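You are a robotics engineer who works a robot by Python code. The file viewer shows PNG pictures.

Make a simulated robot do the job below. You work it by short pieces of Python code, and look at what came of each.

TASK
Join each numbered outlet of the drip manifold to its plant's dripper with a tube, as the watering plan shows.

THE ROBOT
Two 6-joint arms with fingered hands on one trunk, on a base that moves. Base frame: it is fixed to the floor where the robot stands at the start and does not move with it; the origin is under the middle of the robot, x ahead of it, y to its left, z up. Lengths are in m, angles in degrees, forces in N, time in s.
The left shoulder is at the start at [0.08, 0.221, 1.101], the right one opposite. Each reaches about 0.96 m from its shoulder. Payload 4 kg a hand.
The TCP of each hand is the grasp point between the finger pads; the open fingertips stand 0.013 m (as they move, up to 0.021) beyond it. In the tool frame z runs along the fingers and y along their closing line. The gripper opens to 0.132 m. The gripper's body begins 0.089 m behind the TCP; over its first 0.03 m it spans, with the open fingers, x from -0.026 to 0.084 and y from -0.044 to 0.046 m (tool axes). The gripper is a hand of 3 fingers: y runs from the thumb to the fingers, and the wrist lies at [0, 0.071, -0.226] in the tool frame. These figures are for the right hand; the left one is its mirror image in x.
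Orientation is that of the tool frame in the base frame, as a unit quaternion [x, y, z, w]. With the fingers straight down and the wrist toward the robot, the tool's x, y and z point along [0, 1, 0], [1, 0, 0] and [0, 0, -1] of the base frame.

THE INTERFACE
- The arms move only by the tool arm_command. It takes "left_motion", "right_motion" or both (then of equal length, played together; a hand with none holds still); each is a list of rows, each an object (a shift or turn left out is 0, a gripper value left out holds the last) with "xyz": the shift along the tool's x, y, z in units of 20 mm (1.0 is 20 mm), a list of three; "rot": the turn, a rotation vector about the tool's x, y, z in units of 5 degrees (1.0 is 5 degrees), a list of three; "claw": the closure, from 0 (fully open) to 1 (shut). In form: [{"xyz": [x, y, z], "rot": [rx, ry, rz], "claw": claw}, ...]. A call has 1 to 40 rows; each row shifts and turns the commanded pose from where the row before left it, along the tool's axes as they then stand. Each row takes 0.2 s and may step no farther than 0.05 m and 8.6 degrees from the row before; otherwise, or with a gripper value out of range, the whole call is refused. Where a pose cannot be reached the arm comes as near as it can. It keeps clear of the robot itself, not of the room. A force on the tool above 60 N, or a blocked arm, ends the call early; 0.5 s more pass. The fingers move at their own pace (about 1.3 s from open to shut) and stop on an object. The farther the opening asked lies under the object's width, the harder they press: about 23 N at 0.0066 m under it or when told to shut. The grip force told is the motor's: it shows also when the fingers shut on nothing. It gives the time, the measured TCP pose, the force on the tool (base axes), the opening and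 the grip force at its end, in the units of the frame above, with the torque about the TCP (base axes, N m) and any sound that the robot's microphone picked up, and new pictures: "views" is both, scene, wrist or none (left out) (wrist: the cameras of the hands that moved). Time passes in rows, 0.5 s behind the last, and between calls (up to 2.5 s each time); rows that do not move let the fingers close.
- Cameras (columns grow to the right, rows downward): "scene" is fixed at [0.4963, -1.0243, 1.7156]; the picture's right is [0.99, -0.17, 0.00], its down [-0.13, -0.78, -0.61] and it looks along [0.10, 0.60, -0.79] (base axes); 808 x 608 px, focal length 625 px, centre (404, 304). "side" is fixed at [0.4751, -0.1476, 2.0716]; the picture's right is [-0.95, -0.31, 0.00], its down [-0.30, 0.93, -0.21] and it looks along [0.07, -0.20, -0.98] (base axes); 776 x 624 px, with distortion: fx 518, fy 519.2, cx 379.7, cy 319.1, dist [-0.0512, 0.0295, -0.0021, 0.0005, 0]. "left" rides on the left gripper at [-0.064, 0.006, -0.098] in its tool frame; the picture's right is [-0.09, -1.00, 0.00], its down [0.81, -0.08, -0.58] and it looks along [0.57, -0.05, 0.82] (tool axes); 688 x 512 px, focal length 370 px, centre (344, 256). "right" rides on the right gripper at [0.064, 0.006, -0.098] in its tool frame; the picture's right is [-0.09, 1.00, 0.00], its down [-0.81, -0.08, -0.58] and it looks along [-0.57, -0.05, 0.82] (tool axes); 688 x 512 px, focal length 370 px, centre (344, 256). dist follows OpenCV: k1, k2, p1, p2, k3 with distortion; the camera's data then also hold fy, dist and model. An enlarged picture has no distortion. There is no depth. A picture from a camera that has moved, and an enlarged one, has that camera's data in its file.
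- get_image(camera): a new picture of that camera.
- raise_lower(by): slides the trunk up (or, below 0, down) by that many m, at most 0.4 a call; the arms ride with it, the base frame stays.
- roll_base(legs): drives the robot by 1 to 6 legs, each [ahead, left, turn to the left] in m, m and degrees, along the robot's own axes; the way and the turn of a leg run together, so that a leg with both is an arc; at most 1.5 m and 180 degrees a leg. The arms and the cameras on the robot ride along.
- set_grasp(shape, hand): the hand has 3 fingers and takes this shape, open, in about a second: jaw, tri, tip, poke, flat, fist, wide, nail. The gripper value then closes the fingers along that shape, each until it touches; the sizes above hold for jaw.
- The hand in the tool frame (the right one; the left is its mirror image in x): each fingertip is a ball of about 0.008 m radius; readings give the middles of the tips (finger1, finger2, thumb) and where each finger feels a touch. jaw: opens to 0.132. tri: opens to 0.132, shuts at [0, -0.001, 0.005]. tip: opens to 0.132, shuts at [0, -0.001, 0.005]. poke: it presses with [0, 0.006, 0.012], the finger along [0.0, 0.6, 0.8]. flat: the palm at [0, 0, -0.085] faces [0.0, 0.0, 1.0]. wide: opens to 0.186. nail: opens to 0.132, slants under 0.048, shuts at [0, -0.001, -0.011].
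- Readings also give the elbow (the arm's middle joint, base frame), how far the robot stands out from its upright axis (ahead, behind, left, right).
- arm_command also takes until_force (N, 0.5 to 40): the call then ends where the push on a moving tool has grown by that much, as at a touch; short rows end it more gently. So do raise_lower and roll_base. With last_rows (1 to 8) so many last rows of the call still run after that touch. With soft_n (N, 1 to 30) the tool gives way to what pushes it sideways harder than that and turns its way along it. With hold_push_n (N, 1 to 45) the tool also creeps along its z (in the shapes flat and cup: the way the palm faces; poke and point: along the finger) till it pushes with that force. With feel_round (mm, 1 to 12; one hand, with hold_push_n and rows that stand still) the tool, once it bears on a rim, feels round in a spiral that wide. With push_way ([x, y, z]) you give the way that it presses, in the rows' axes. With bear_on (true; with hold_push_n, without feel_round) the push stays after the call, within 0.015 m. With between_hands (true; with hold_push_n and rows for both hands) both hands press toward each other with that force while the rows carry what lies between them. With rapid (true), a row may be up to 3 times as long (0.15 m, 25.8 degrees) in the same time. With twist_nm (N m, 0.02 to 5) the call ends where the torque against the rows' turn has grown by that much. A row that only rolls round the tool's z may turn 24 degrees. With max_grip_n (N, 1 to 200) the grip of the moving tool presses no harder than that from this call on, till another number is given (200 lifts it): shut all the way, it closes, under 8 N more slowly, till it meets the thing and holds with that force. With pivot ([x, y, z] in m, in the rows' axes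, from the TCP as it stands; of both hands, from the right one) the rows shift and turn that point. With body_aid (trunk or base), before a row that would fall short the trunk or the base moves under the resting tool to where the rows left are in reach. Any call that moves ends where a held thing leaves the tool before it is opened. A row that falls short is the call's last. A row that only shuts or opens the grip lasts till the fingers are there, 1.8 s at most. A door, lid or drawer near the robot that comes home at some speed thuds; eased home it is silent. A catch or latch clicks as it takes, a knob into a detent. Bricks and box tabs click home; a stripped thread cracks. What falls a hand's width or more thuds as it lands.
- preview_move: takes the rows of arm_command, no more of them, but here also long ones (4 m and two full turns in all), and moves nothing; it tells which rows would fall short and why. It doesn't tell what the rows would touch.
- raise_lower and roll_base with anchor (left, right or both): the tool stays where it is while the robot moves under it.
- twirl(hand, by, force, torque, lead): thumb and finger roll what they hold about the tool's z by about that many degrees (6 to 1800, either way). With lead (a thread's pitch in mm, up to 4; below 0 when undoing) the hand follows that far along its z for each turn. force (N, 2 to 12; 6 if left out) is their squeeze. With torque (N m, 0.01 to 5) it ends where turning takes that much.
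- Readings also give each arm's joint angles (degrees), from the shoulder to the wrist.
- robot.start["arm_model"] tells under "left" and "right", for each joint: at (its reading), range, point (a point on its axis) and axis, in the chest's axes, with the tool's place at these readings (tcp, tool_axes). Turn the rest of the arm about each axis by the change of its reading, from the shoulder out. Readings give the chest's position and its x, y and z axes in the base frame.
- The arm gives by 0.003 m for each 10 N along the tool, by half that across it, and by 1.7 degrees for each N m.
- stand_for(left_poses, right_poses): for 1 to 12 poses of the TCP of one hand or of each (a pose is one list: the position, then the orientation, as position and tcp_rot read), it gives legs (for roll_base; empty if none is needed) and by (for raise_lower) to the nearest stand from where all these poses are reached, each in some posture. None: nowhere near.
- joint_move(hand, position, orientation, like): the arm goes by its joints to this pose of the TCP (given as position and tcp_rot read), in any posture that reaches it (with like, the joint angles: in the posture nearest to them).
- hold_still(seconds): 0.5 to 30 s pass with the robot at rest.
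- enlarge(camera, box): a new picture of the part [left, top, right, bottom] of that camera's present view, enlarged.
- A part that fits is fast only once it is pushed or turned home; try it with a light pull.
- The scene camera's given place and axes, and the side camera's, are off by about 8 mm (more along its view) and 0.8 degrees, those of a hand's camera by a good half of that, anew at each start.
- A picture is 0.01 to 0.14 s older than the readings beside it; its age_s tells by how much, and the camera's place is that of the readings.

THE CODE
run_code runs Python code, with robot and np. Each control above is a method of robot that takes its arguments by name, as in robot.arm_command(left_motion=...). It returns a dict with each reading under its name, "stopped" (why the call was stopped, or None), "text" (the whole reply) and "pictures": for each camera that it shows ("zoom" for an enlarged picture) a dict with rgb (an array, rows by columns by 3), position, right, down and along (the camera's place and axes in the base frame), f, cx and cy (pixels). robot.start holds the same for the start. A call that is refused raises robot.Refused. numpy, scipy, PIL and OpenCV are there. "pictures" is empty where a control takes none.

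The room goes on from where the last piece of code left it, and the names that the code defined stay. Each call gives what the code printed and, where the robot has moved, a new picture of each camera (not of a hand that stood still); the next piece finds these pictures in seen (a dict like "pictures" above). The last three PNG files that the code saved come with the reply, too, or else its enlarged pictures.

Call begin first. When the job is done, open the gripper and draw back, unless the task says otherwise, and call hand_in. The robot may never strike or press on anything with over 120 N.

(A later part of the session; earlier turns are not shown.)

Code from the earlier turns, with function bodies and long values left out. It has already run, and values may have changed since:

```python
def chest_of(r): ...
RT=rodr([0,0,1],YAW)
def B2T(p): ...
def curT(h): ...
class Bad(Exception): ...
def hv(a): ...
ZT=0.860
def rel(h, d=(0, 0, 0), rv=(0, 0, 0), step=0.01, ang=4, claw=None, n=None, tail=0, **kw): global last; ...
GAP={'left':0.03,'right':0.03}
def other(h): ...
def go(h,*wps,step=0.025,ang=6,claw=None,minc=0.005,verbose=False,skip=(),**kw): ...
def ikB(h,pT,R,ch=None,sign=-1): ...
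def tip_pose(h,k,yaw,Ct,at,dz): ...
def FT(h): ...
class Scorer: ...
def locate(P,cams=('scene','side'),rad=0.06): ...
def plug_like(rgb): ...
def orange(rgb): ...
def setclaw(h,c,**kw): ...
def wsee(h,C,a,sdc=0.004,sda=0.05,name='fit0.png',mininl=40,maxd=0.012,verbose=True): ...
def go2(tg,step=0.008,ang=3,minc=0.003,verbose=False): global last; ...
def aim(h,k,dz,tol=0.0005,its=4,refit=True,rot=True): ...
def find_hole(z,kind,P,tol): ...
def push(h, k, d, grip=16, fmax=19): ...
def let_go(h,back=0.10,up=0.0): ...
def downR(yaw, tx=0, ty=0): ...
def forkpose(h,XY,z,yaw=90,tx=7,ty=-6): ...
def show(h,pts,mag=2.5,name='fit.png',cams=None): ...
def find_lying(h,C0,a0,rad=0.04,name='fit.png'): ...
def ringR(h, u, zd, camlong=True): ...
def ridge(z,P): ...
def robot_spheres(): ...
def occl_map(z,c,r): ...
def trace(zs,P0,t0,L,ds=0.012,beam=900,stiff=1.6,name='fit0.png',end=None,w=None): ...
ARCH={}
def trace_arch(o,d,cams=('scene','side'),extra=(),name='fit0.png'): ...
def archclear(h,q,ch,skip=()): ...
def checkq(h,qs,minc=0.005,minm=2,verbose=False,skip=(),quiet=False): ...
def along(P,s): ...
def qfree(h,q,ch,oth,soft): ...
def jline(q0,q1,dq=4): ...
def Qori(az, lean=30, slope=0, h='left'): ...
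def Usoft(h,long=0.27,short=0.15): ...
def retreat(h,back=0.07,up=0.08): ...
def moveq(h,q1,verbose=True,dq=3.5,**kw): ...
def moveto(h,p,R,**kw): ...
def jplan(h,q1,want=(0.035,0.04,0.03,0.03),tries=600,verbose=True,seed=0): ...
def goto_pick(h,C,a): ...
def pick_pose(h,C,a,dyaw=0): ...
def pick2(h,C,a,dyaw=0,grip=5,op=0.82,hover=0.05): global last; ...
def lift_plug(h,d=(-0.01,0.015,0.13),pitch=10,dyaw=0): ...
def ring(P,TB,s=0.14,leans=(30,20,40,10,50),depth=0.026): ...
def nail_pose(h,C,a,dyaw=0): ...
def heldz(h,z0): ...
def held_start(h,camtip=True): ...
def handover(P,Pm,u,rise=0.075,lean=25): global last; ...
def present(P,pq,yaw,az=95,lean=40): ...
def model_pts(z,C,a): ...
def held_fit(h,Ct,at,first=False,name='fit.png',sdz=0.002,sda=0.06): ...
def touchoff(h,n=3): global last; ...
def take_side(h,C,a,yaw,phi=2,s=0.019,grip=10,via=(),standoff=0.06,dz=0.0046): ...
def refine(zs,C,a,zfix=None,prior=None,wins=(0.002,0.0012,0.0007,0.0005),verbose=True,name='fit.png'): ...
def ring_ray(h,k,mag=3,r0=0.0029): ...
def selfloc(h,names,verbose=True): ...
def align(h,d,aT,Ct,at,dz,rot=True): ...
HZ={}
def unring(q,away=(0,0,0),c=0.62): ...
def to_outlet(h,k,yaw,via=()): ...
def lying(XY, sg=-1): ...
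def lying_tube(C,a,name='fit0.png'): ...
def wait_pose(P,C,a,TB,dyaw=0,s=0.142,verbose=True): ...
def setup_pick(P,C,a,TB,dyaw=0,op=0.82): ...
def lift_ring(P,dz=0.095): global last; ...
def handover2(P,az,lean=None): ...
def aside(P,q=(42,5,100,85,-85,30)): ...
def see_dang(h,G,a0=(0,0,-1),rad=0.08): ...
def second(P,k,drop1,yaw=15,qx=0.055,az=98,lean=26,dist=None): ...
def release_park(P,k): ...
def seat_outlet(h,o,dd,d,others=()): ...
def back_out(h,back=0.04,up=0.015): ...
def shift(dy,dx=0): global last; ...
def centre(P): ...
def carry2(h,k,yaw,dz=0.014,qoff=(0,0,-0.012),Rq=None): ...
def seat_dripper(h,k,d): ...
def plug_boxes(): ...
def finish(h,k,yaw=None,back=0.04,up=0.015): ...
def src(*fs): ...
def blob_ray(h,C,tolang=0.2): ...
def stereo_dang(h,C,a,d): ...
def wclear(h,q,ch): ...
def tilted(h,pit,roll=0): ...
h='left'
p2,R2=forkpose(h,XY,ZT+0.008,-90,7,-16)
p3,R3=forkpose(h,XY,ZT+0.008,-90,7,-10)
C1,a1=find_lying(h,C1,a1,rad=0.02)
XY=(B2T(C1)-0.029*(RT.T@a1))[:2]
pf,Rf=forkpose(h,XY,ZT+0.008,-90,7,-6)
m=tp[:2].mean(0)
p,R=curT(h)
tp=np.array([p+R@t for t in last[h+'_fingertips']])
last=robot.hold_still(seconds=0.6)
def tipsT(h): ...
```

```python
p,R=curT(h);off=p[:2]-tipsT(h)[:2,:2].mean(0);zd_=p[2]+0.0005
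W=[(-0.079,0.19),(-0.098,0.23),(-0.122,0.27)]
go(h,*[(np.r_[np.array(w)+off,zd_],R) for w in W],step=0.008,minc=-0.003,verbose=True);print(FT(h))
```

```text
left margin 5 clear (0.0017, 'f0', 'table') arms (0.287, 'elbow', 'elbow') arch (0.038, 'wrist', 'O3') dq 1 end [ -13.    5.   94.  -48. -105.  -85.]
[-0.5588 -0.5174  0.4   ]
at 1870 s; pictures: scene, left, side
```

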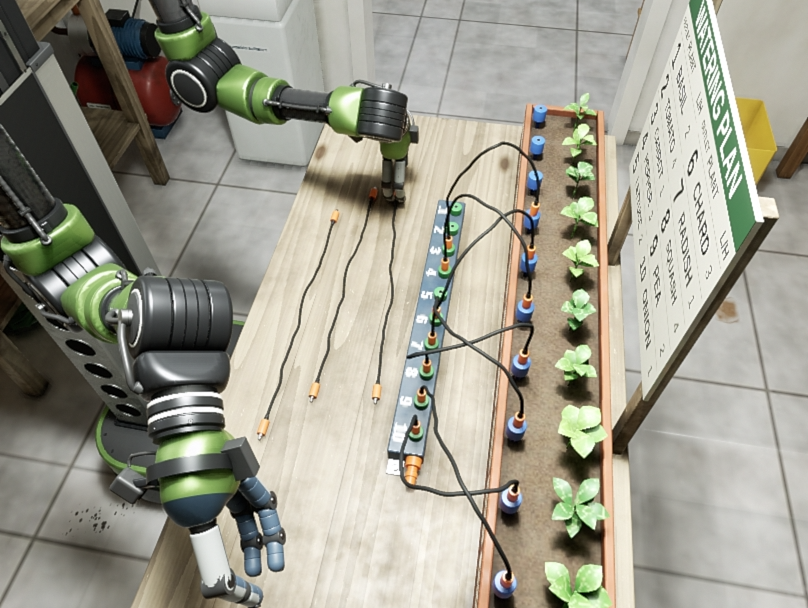

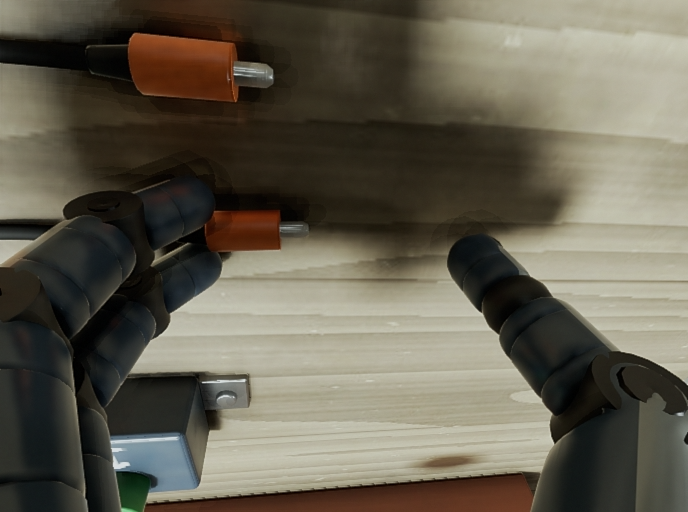

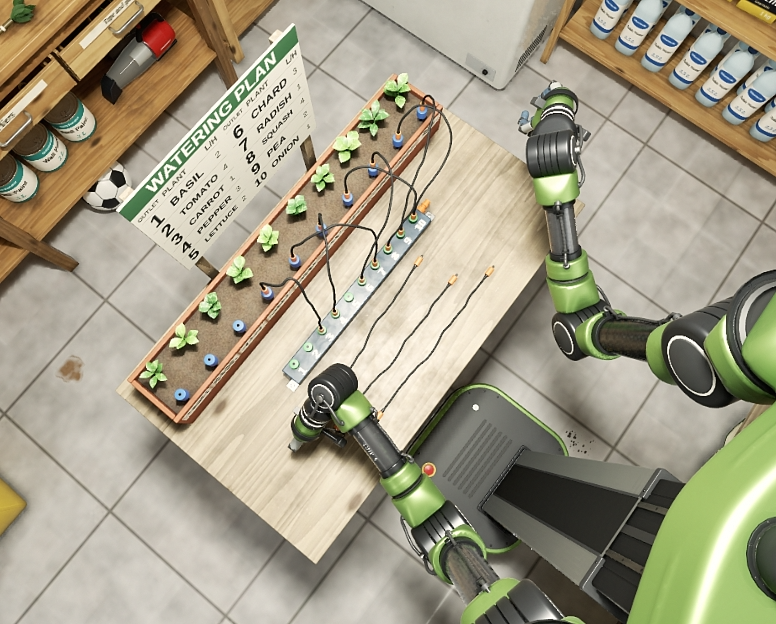

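```python
W=[(-0.128,0.30),(-0.15,0.34),(-0.16,0.37),(-0.16,0.425)]
go(h,*[(np.r_[np.array(w)+off,zd_],R) for w in W],step=0.008,minc=-0.003,verbose=True);print(FT(h))
rel(h,[0,-0.006,0],step=0.003);rel(h,[0,0,0.03],step=0.006);p,R=curT(h);go(h,(p+[0,0,0.06],R),verbose=True)
for XY_ in ((-0.228,0.19),(-0.169,0.264),(-0.16,0.445)):
    try:
        C,a=lying(XY_,1);TB=lying_tube(C,a,name=None);print(np.round(B2T(C),3),np.round(RT.T@a,2),np.round(TB[::4,:2],3).tolist());wait_pose('left',C,a,TB)
    except Exception as e: print('fail',repr(e))
```

```text
left margin 11 clear (0.0021, 'f0', 'table') arms (0.328, 'elbow', 'elbow') arch (0.104, 'wrist', 'O3') dq 1 end [   9.   -2.  102.  -46.  -89. -101.]
[-0.0064  0.3162  0.7   ]
left margin 15 clear (0.0513, 'f0', 'table') arms (0.35, 'elbow', 'elbow') arch (0.236, 'wrist', 'O3') dq 3 end [   8.    1.  114.  -47. -100. -111.]
trace score 1.77
[-0.228  0.201  0.866] [-0.  1.  0.] [[-0.229, 0.181], [-0.227, 0.133], [-0.227, 0.085], [-0.234, 0.038], [-0.235, -0.01], [-0.228, -0.057], [-0.23, -0.105]]
pick [ -26.  -18.  118.  -19.  -63. -151.] 16 | wait score 0.025 lean -5 slope 20 [-0.233  0.053  0.896] [ -21.  -16.  118.    4.  -63. -153.] [0.021 0.073 0.142 0.051] az -90
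trace score 1.8
[-0.17   0.274  0.866] [0. 1. 0.] [[-0.17, 0.254], [-0.169, 0.206], [-0.169, 0.158], [-0.175, 0.11], [-0.177, 0.063], [-0.17, 0.015], [-0.172, -0.033]]
pick [  -8.  -13.  113.   -6.  -61. -171.] 0 | wait score 0.025 lean 15 slope 20 [-0.165  0.125  0.897] [ -37.  -12.  109.  -29.  -45. -122.] [0.01  0.069 0.088 0.037] az -90
trace score 1.71
[-0.159  0.441  0.867] [-0.09  1.    0.  ] [[-0.157, 0.423], [-0.153, 0.375], [-0.144, 0.328], [-0.14, 0.28], [-0.133, 0.233], [-0.122, 0.186], [-0.121, 0.139]]
pick [ 22.  -8. 109.  12. -62. 162.] 7 | wait score 0.025 lean 15 slope 20 [-0.133  0.295  0.897] [ -50.    9.   87.  -34.  -46. -116.] [0.009 0.075 0.132 0.035] az -82
at 1878 s; pictures: scene, left, side, 2672_zoom.png, 2673_zoom.png, 2674_zoom.png
```

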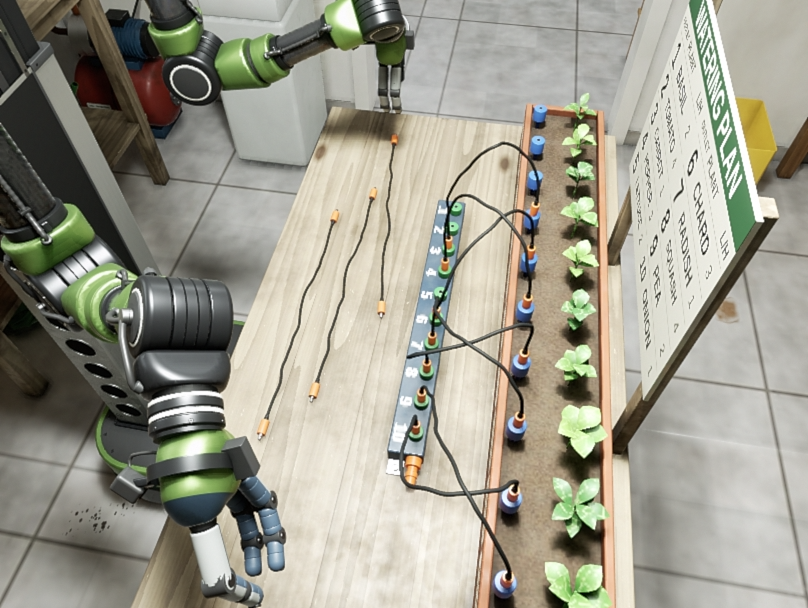

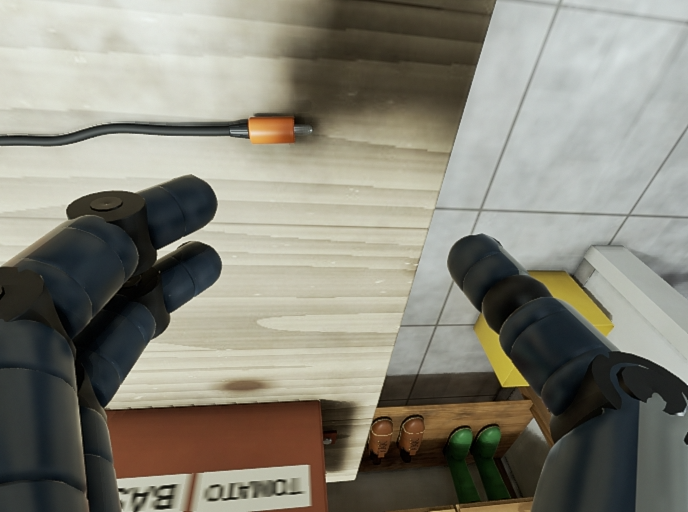

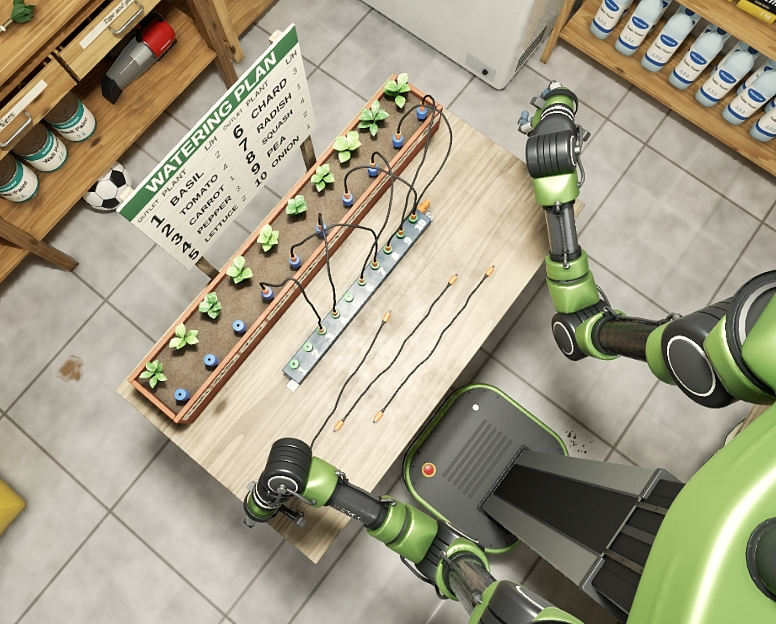

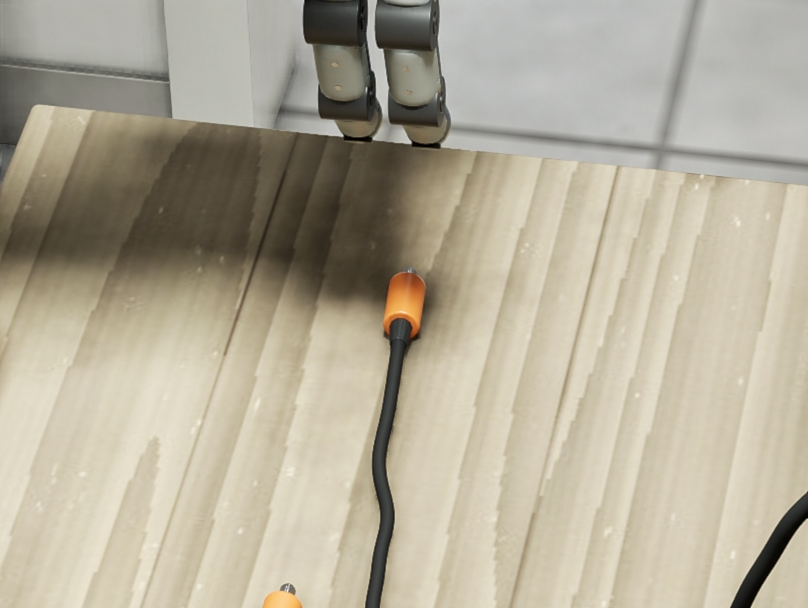

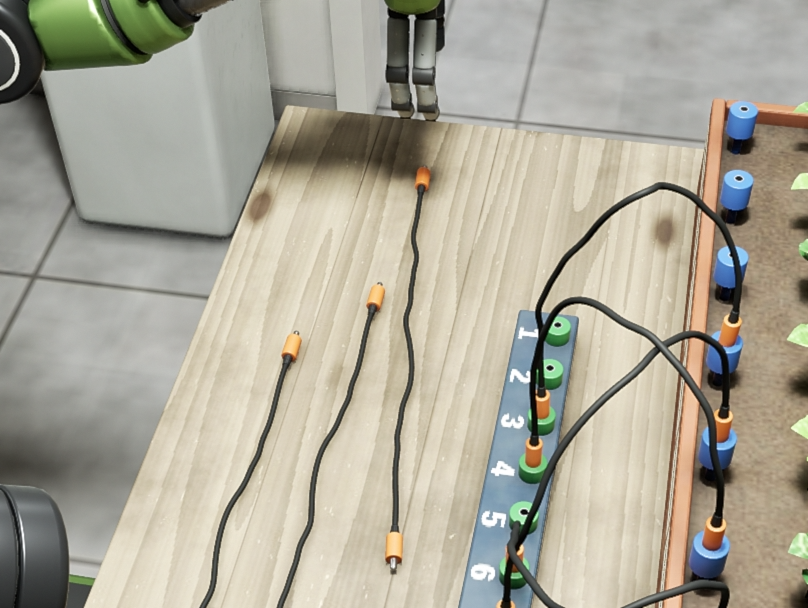

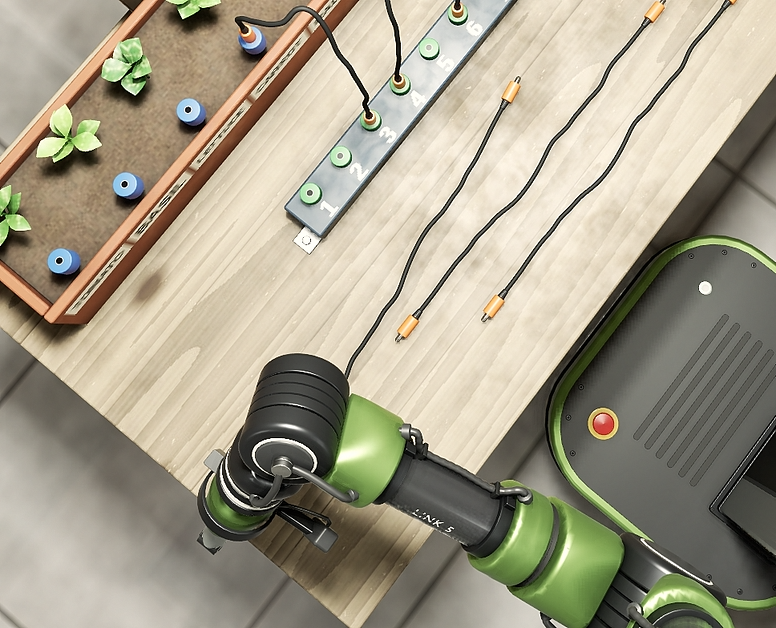

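```python
for k,dd in (('O3','D4'),('O4','D6'),('O6','D8'),('O7','D5')): print(k,np.round(ARCH[k][::3],3).tolist())
ch=chest_of(last);Ct0,at0=np.array([0.0077,0,0.0043]),np.array([0.993,-0.12,0.0]);g0=dict(GAP);c2=(ch[0]+RT@[0,0.045,0],ch[1])
for yaw in (-20,-30,-38,-45):
    out=[]
    for gap in (0.012,0.028):
        GAP['left']=gap
        pt,Rt=tip_pose('left','D3',yaw,Ct0,at0,0.0)
        for P_ in (pt+[0,0,-0.009],pt+[0,0,0.026],pt+[0,0,0.042]-0.05*hv(yaw)+[0,0.015,0],pt-0.06*hv(yaw)+[0,0.015,0.012]):
            q=ikB('left',P_,Rt,c2);out.append(archclear('left',q,c2)[:2])
    print(yaw,np.round(q),out)
GAP.update(g0)
C,a=lying((-0.228,0.201),1);TB=lying_tube(C,a,name=None)
az=setup_pick('left',C,a,TB);centre('left')
```

```text
O3 [[-0.007, 0.128, 0.934], [-0.009, 0.128, 0.97], [-0.011, 0.126, 1.006], [-0.008, 0.12, 1.041], [0.005, 0.117, 1.074], [0.02, 0.112, 1.106], [0.038, 0.106, 1.137], [0.07, 0.116, 1.146], [0.089, 0.133, 1.122], [0.107, 0.143, 1.093], [0.121, 0.145, 1.061], [0.127, 0.144, 1.025]]
O4 [[-0.006, 0.079, 0.936], [-0.008, 0.077, 0.972], [-0.009, 0.07, 1.007], [-0.006, 0.064, 1.042], [-0.001, 0.057, 1.077], [0.014, 0.045, 1.107], [0.037, 0.021, 1.12], [0.064, -0.001, 1.123], [0.091, -0.022, 1.112], [0.11, -0.036, 1.086], [0.12, -0.044, 1.052], [0.126, -0.044, 1.017]]
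O6 [[-0.003, -0.021, 0.933], [-0.004, -0.032, 0.967], [0.001, -0.055, 0.995], [0.002, -0.079, 1.022], [0.003, -0.107, 1.045], [0.007, -0.134, 1.068], [0.02, -0.162, 1.085], [0.043, -0.188, 1.096], [0.071, -0.208, 1.101], [0.102, -0.221, 1.089], [0.12, -0.228, 1.059], [0.127, -0.231, 1.024]]
O7 [[-0.004, -0.073, 0.938], [-0.002, -0.079, 0.973], [0.001, -0.085, 1.008], [0.008, -0.088, 1.043], [0.017, -0.08, 1.077], [0.031, -0.061, 1.104], [0.053, -0.039, 1.12], [0.071, -0.008, 1.122], [0.09, 0.021, 1.112], [0.108, 0.04, 1.088], [0.12, 0.048, 1.055], [0.125, 0.05, 1.02]]
-20 [  8.   5.  84.  86. -68.  -4.] [(0.072, 't0'), (0.069, 't1'), (0.111, 't0'), (0.11, 't2'), (0.066, 't0'), (0.063, 't0'), (0.105, 't0'), (0.105, 't2')]
-30 [ 13.  12.  76.  86. -82.  -7.] [(0.074, 't0'), (0.072, 't0'), (0.119, 't0'), (0.13, 't2'), (0.069, 't0'), (0.066, 't0'), (0.114, 't0'), (0.124, 't2')]
-38 [ 15.  18.  67.  85. -92. -10.] [(0.076, 't0'), (0.073, 't0'), (0.125, 't0'), (0.137, 't0'), (0.071, 't0'), (0.068, 't0'), (0.121, 't0'), (0.133, 't0')]
-45 [  17.   25.   57.   84. -100.  -15.] [(0.077, 't0'), (0.075, 't0'), (0.13, 't0'), (0.142, 't0'), (0.073, 't0'), (0.07, 't0'), (0.126, 't0'), (0.139, 't0')]
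trace score 1.77
pick [ -26.  -18.  118.  -19.  -63. -151.] 16 | wait score 0.025 lean -5 slope 20 [-0.233  0.053  0.896] [ -21.  -16.  118.    4.  -62. -153.] [0.021 0.073 0.142 0.051] az -90
left vias 0 rows 24 end [ -26.  -16.  130.  -17.  -77. -155.] [[-0.16, 0.45, 0.97], [-0.16, 0.38, 0.96], [-0.18, 0.31, 0.95], [-0.2, 0.25, 0.95], [-0.23, 0.2, 0.96]]
right vias 1 rows 25 end [ -22.  -14.  128.    3.  -75. -152.] [[-0.1, -0.47, 1.12], [-0.08, -0.34, 1.08], [-0.1, -0.23, 1.06], [-0.14, -0.07, 1.0], [-0.23, 0.05, 0.97], [-0.23, 0.05, 0.97]]
refined C [-0.2275  0.2027  0.8665] a [-0.004  1.     0.   ] inl [44]
right margin 19 clear (0.0207, 't0', 'table') arms (0.086, 'wrist', 'wrist') arch (0.145, 't2', 'O4') dq 2 end [ -21.  -16.  118.    4.  -62. -153.]
refined C [-0.2283  0.2008  0.8665] a [-0.003  1.    -0.   ] inl [59]
refined C [-0.2293  0.2014  0.8665] a [-0.002  1.     0.   ] inl [42]
err [ 0.3 -1.6 -2.2] [-0.23 -0.12  0.26]
stopped: stopped in row 7 (left hand): the force on the tool changed by as much as was asked; the commanded pose now lies on the row's line, as far along as the tool got
in tool [-0.2 -0.1  7.2] [-1.    0.01  0.  ] [54]
at 1899 s; pictures: scene, right, left, side, fit.png, fit0.png
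```

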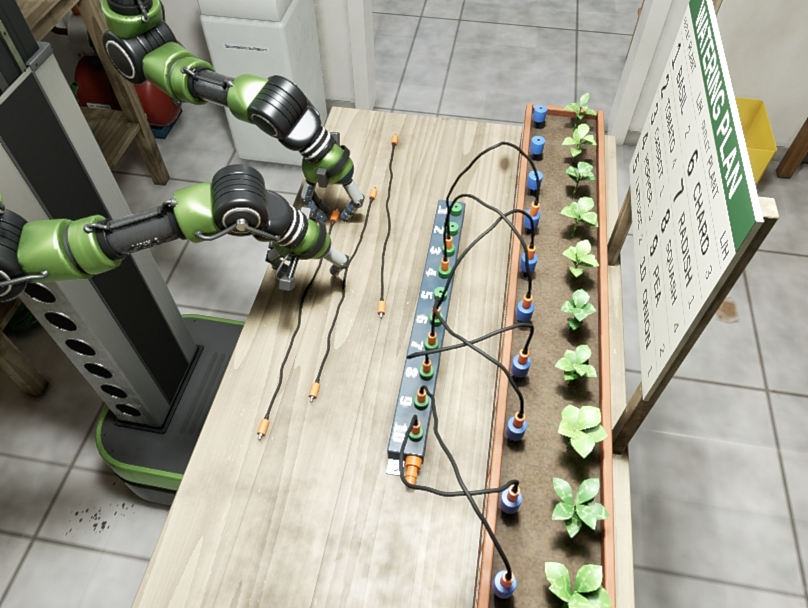

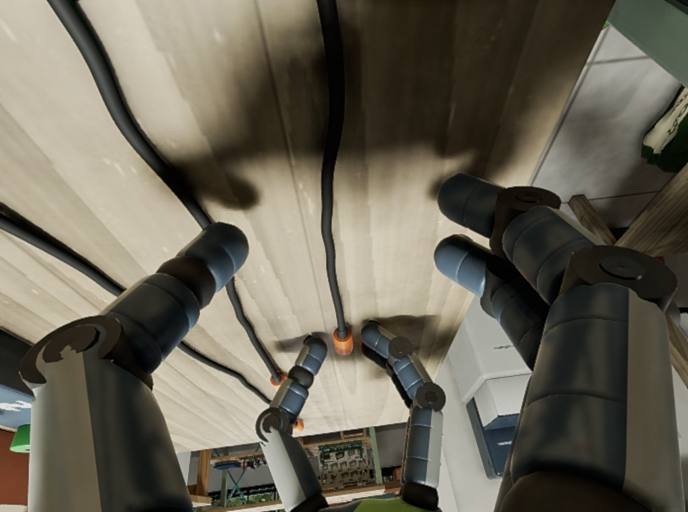

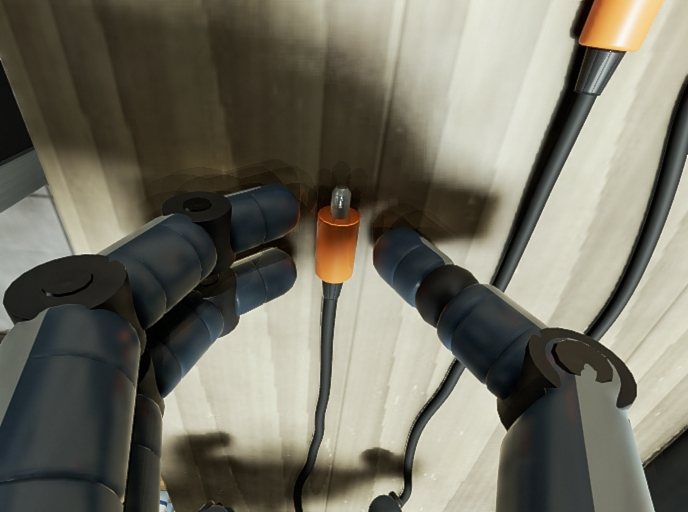

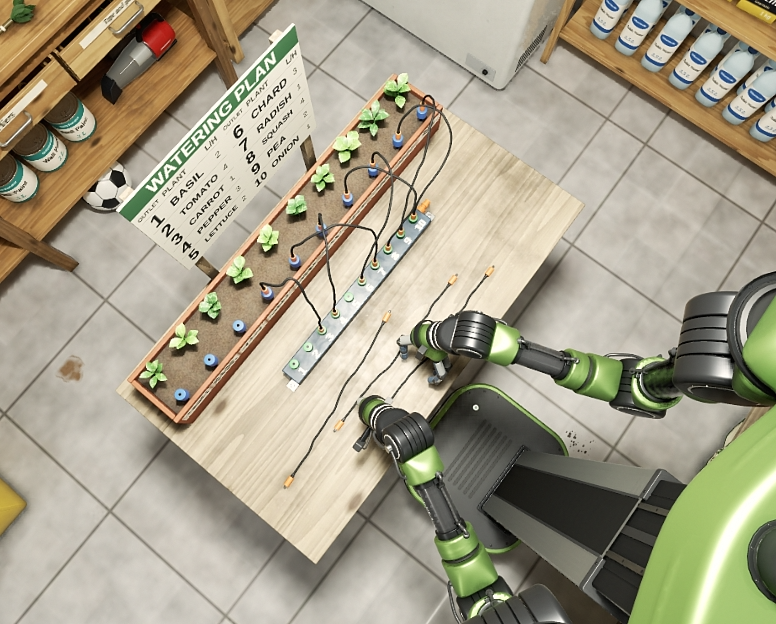

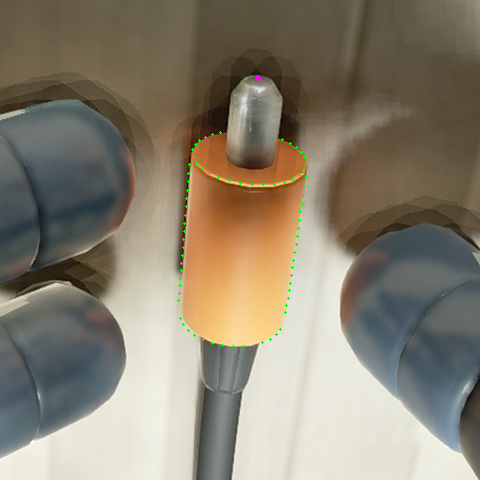

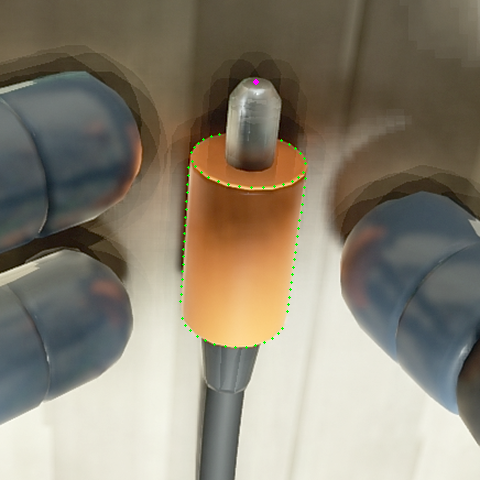

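```python
lift_ring('left',0.105)
```

```text
ring gap 0.0 None
at 1907 s; pictures: scene, right, left, side, fit.png
```

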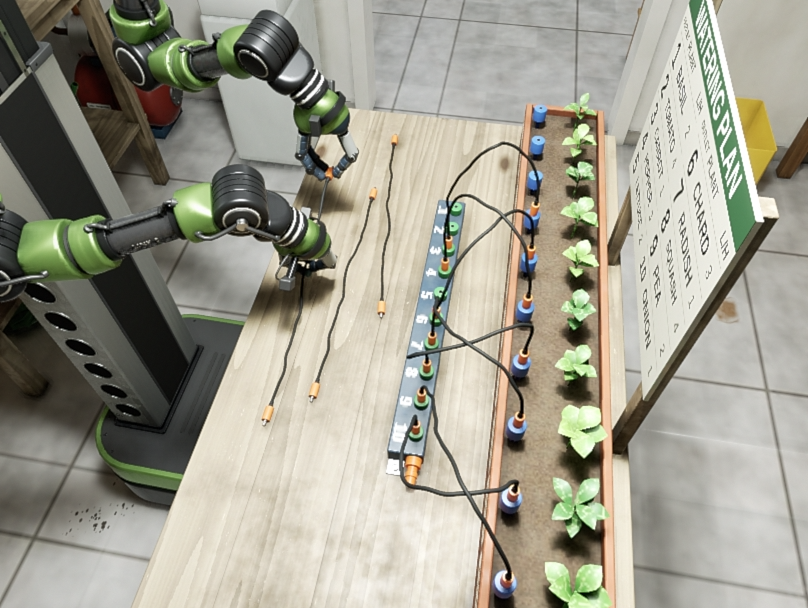

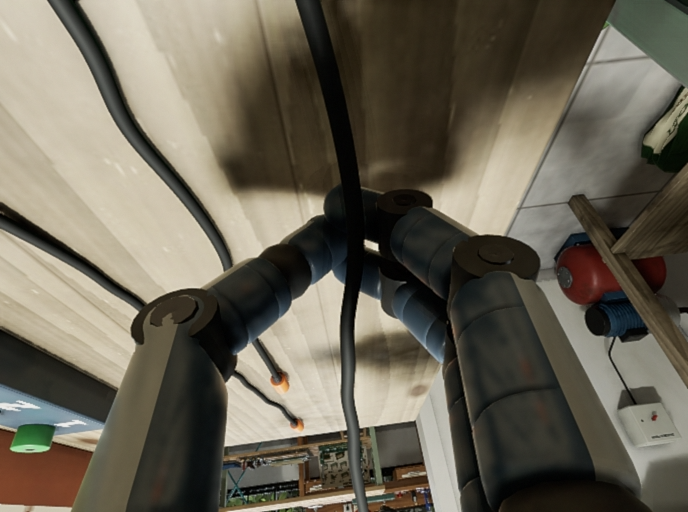

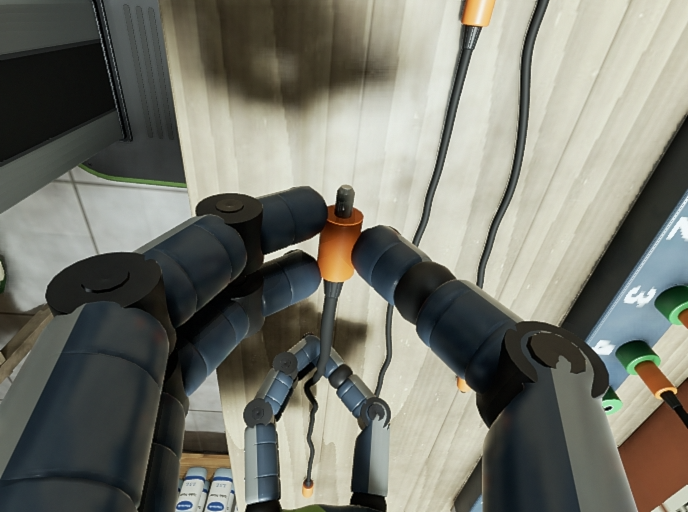

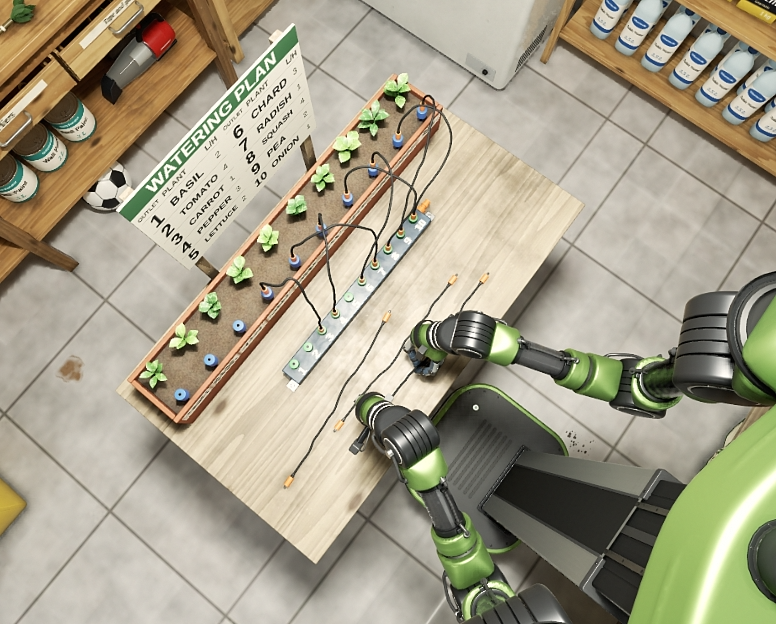

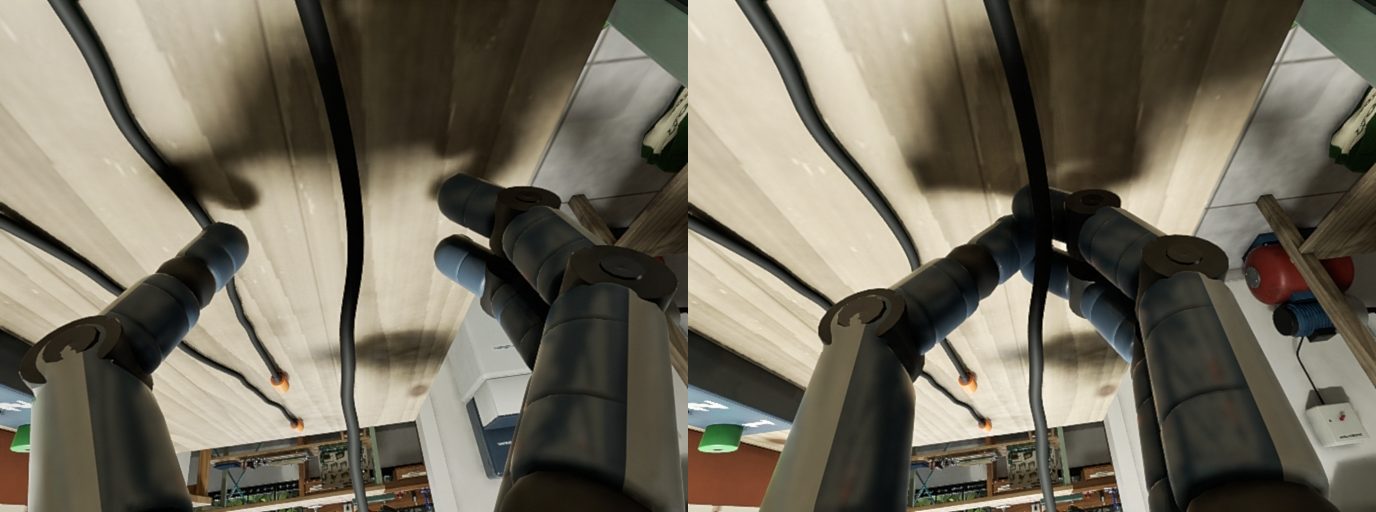

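```python
handover2('left',az);h='left'
aside(h,(30,5,100,85,-85,30));print(curT('right')[0],np.round(last['right_joint angles']))
pq,Rq=curT('right');go('right',(pq+[0.07,0.06,0.11],Qori(-94,10,8,'right')),step=0.009,ang=2,verbose=True)
```

```text
right 11 (0.0324, 'f0', 'table') [ -20.  -10.  136.    5.  -87. -153.]
left 9 (0.1117, 'f0', 'table') [ -25.  -10.  138.  -17.  -91. -160.]
arms 0.09
heard None
left vias 0 rows 59 end [ 30.   5. 100.  85. -85.  30.] [[-0.23, 0.24, 1.06], [-0.18, 0.16, 1.07], [-0.09, 0.17, 1.12], [-0.01, 0.27, 1.14], [0.02, 0.38, 1.1], [0.02, 0.39, 1.1]]
[-0.2319  0.0472  1.029 ] [ -21.  -10.    0.  137.    4.  -88. -152.]
right margin 10 clear (0.1602, 'f0', 'table') arms (0.219, 'wrist', 'upper') arch (0.147, 't2', 'O4') dq 2 end [ -39.   11.  134.  -27.  -99. -150.]
at 1934 s; pictures: scene, right, left, side
```

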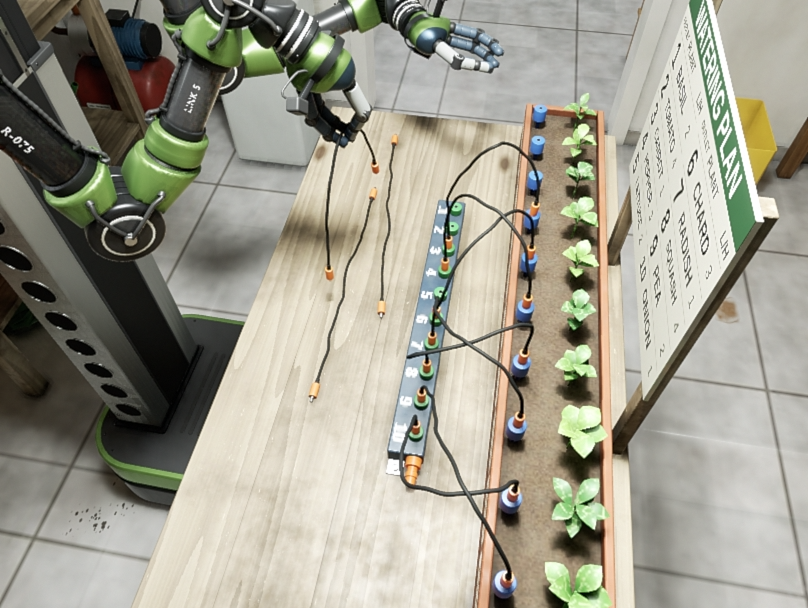

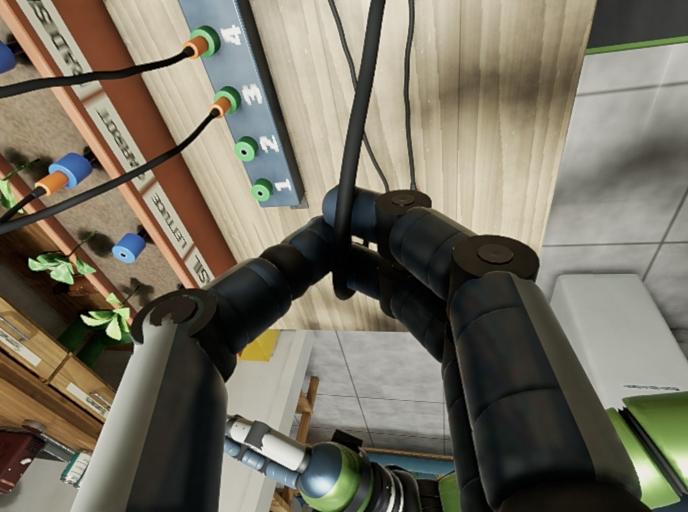

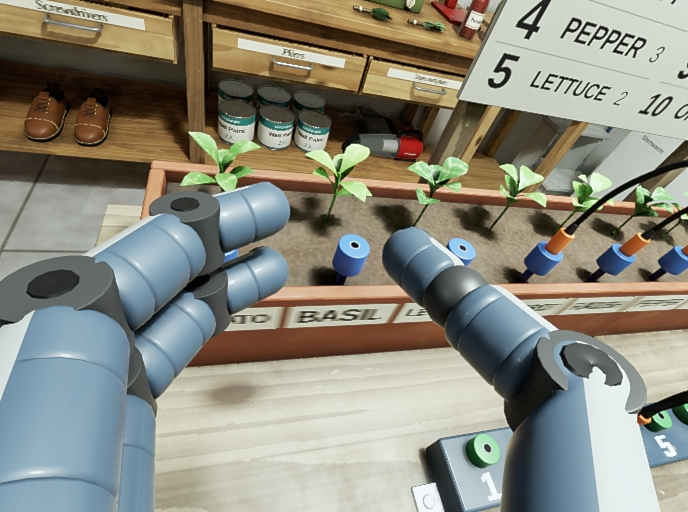

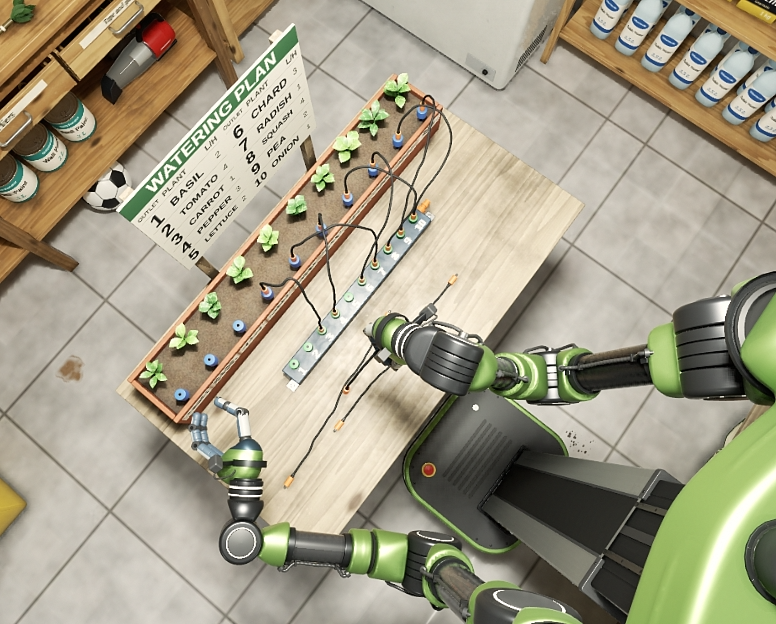

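```python
moveq(h,(45,-10,110,88,-100,8))
G=present(h,[0.0,0.396,1.30],-20,az=-92);print(G)
p,R=curT(h);go(h,(p+[0,0,0.03],R))
C,a=see_dang(h,G+[-0.01,-0.01,0.05]);drop1=curT('right')[0][2]-B2T(C)[2];print('drop1',drop1)
```

```text
left vias 0 rows 12 end [  45.  -10.  110.   88. -100.    8.] [[0.01, 0.4, 1.09], [-0.02, 0.41, 1.09], [-0.06, 0.41, 1.08], [-0.09, 0.41, 1.08], [-0.11, 0.41, 1.08]]
right margin 14 clear (0.1888, 'elbow', 'table') arms (0.107, 'elbow', 'upper') arch (0.152, 't0', 'O3') dq 2 end [ -58.   54.   72.  -63.  -72. -133.]
left vias 0 rows 3 end [ 38. -14. 108.  88. -98.   5.] [[-0.11, 0.39, 1.07], [-0.11, 0.37, 1.06], [-0.12, 0.35, 1.05], [-0.12, 0.35, 1.05]]
[-0.003   0.313   1.0428]
ray depth 0.211 by size 0.228 score 1.36
dangling [-0.015   0.2998  1.0918] [ 0.001 -0.018 -1.   ] [36, 74] 1
drop1 0.20587812083168444
at 1949 s; pictures: scene, right, left, side, fit0.png
```

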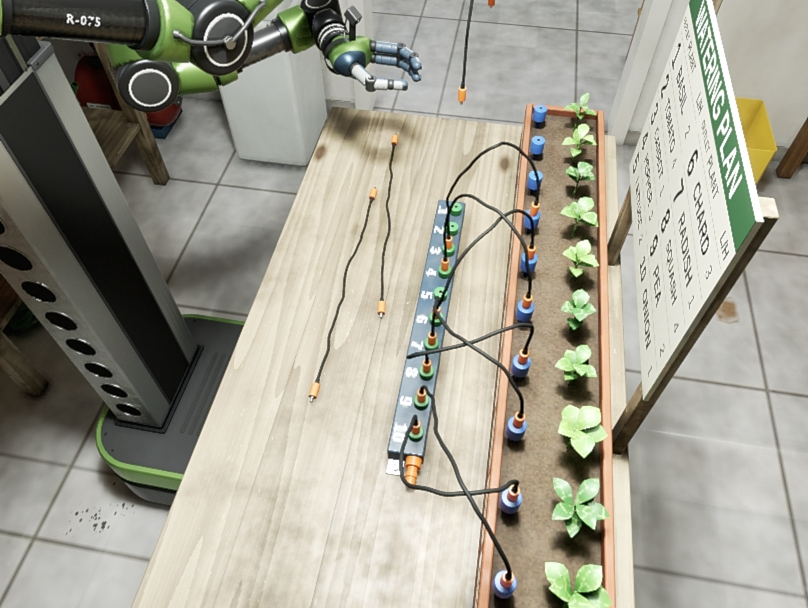

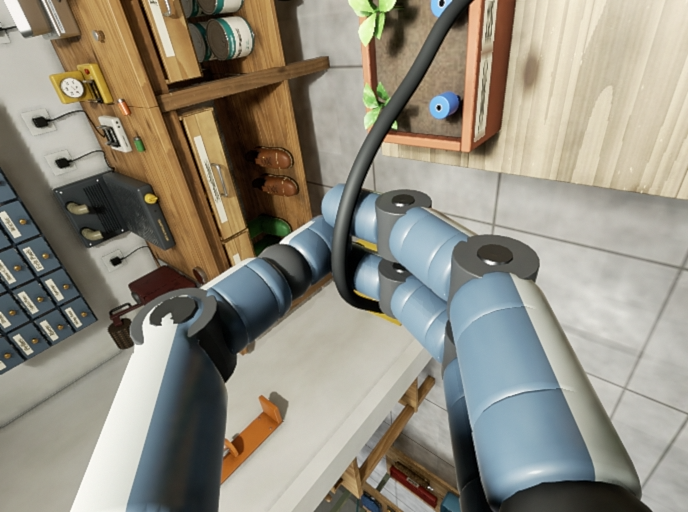

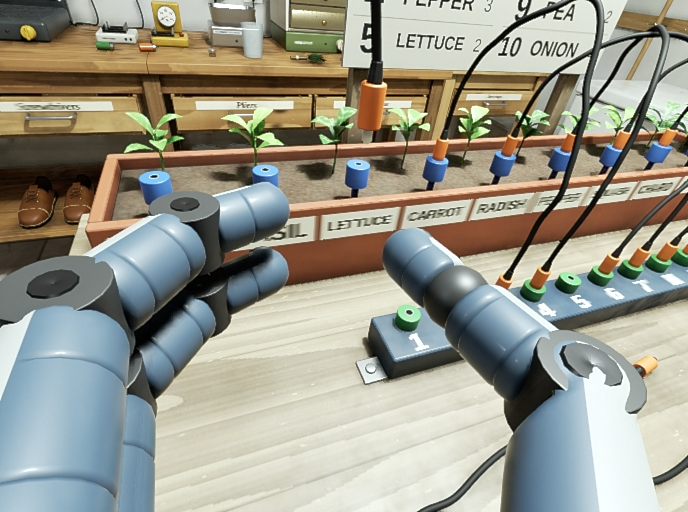

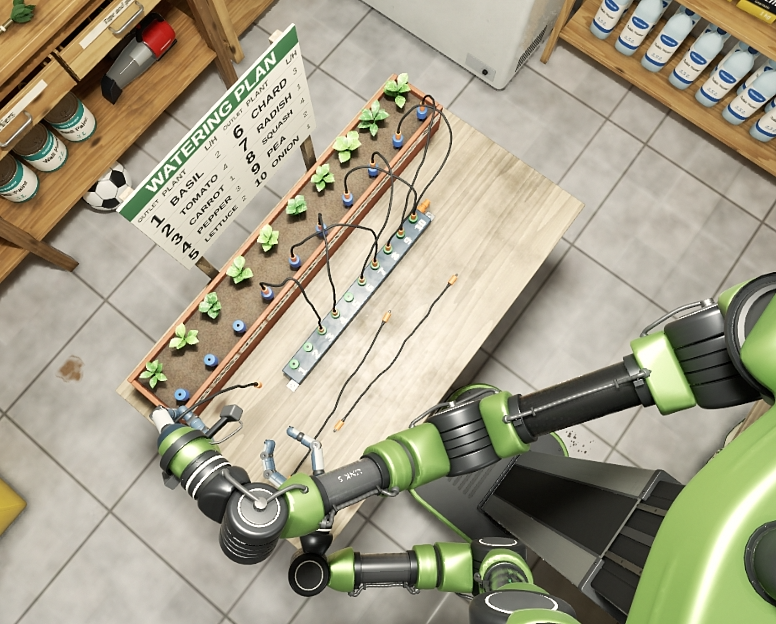

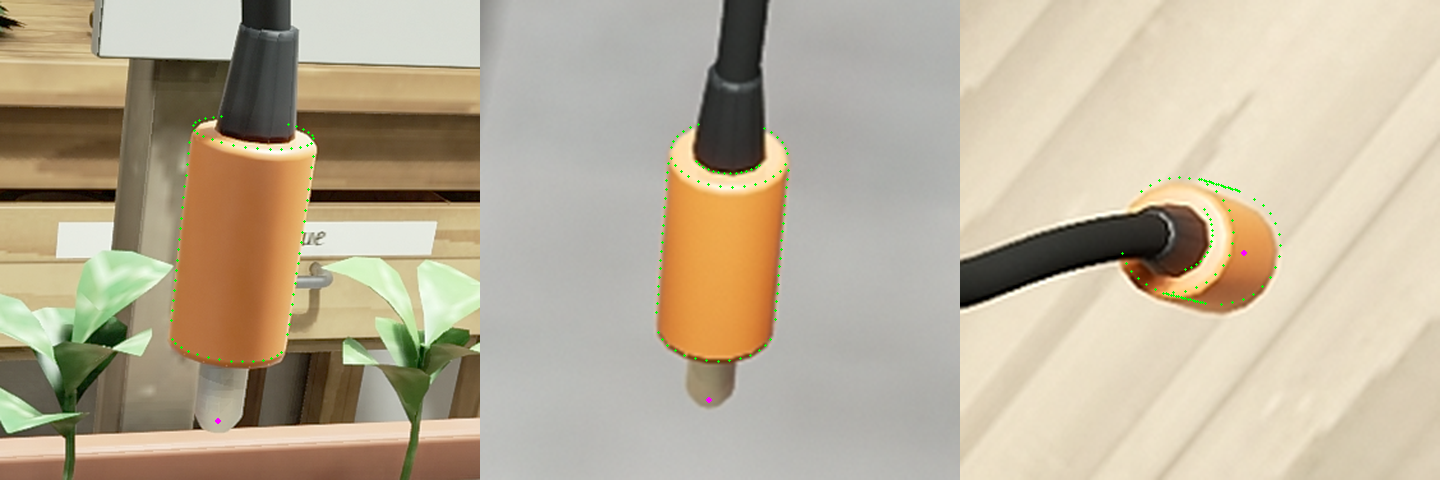

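```python
import types
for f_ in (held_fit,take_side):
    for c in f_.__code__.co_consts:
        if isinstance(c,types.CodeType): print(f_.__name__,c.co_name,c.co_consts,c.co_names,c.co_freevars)
print(HZ)
take_side(h,C,a,-20,phi=1.5)
```

```text
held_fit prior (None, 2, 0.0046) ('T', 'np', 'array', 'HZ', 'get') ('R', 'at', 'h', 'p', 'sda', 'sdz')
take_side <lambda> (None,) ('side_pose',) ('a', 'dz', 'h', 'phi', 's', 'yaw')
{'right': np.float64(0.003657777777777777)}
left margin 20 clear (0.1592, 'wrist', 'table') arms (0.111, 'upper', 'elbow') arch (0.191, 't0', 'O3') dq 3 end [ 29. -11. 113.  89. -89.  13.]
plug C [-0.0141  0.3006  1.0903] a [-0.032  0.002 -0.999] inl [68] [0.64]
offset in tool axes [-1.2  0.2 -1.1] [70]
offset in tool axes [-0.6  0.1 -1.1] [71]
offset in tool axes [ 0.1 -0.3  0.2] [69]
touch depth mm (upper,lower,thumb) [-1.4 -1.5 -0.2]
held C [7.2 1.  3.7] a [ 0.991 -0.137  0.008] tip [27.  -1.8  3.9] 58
at 1956 s; pictures: scene, left, side, fit0.png, fit.png
```

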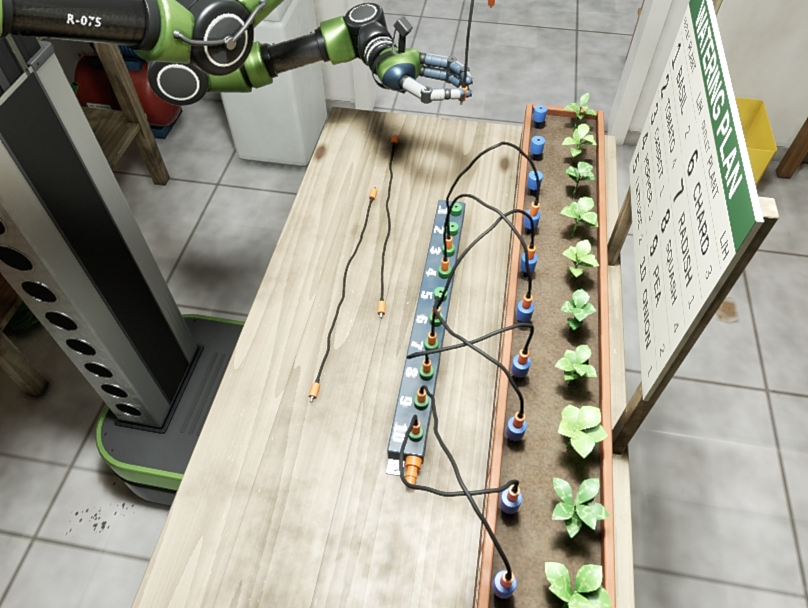

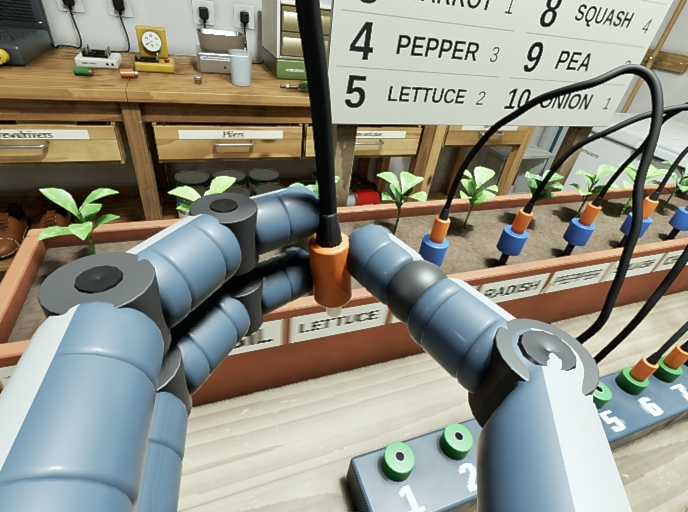

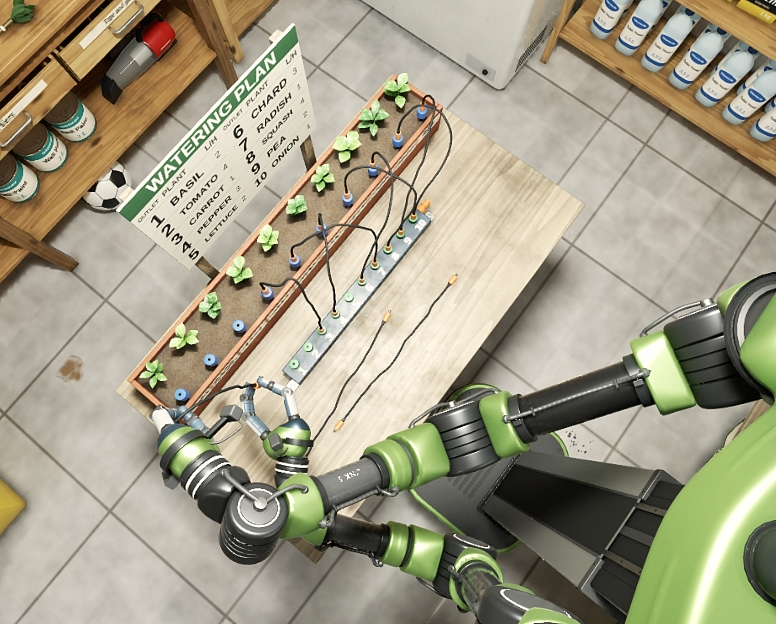

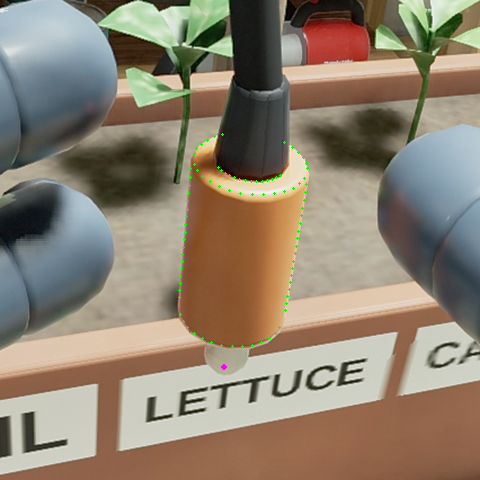

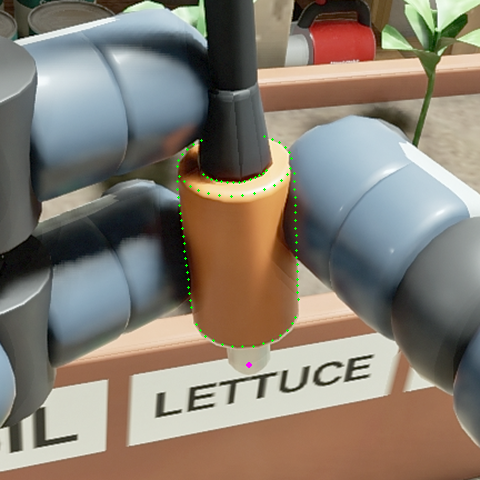

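```python
carry2(h,'D3',-20);d=aim(h,'D3',0.008,tol=0.0006)
```

```text
arch (0.069, 't1', 'O3')
touch depth mm (upper,lower,thumb) [-1.2 -1.4 -0.2]
held C [7.2 1.  3.6] a [ 0.991 -0.136 -0.003] tip [27.  -1.7  3.6] 54
selfloc ['D3'] [ 0.2 -0.   0.2] [-0. -0.  0.]
tip-hole [ 0.4 -0.4 13.8] tilt [-0.5 -0.1]
selfloc ['D3'] [ 0.   1.1 -0.3] [0. 0. 0.]
tip-hole [0.2 0.1 8.5] tilt [0. 0.]
at 1966 s; pictures: scene, right, left, side, fit.png
```

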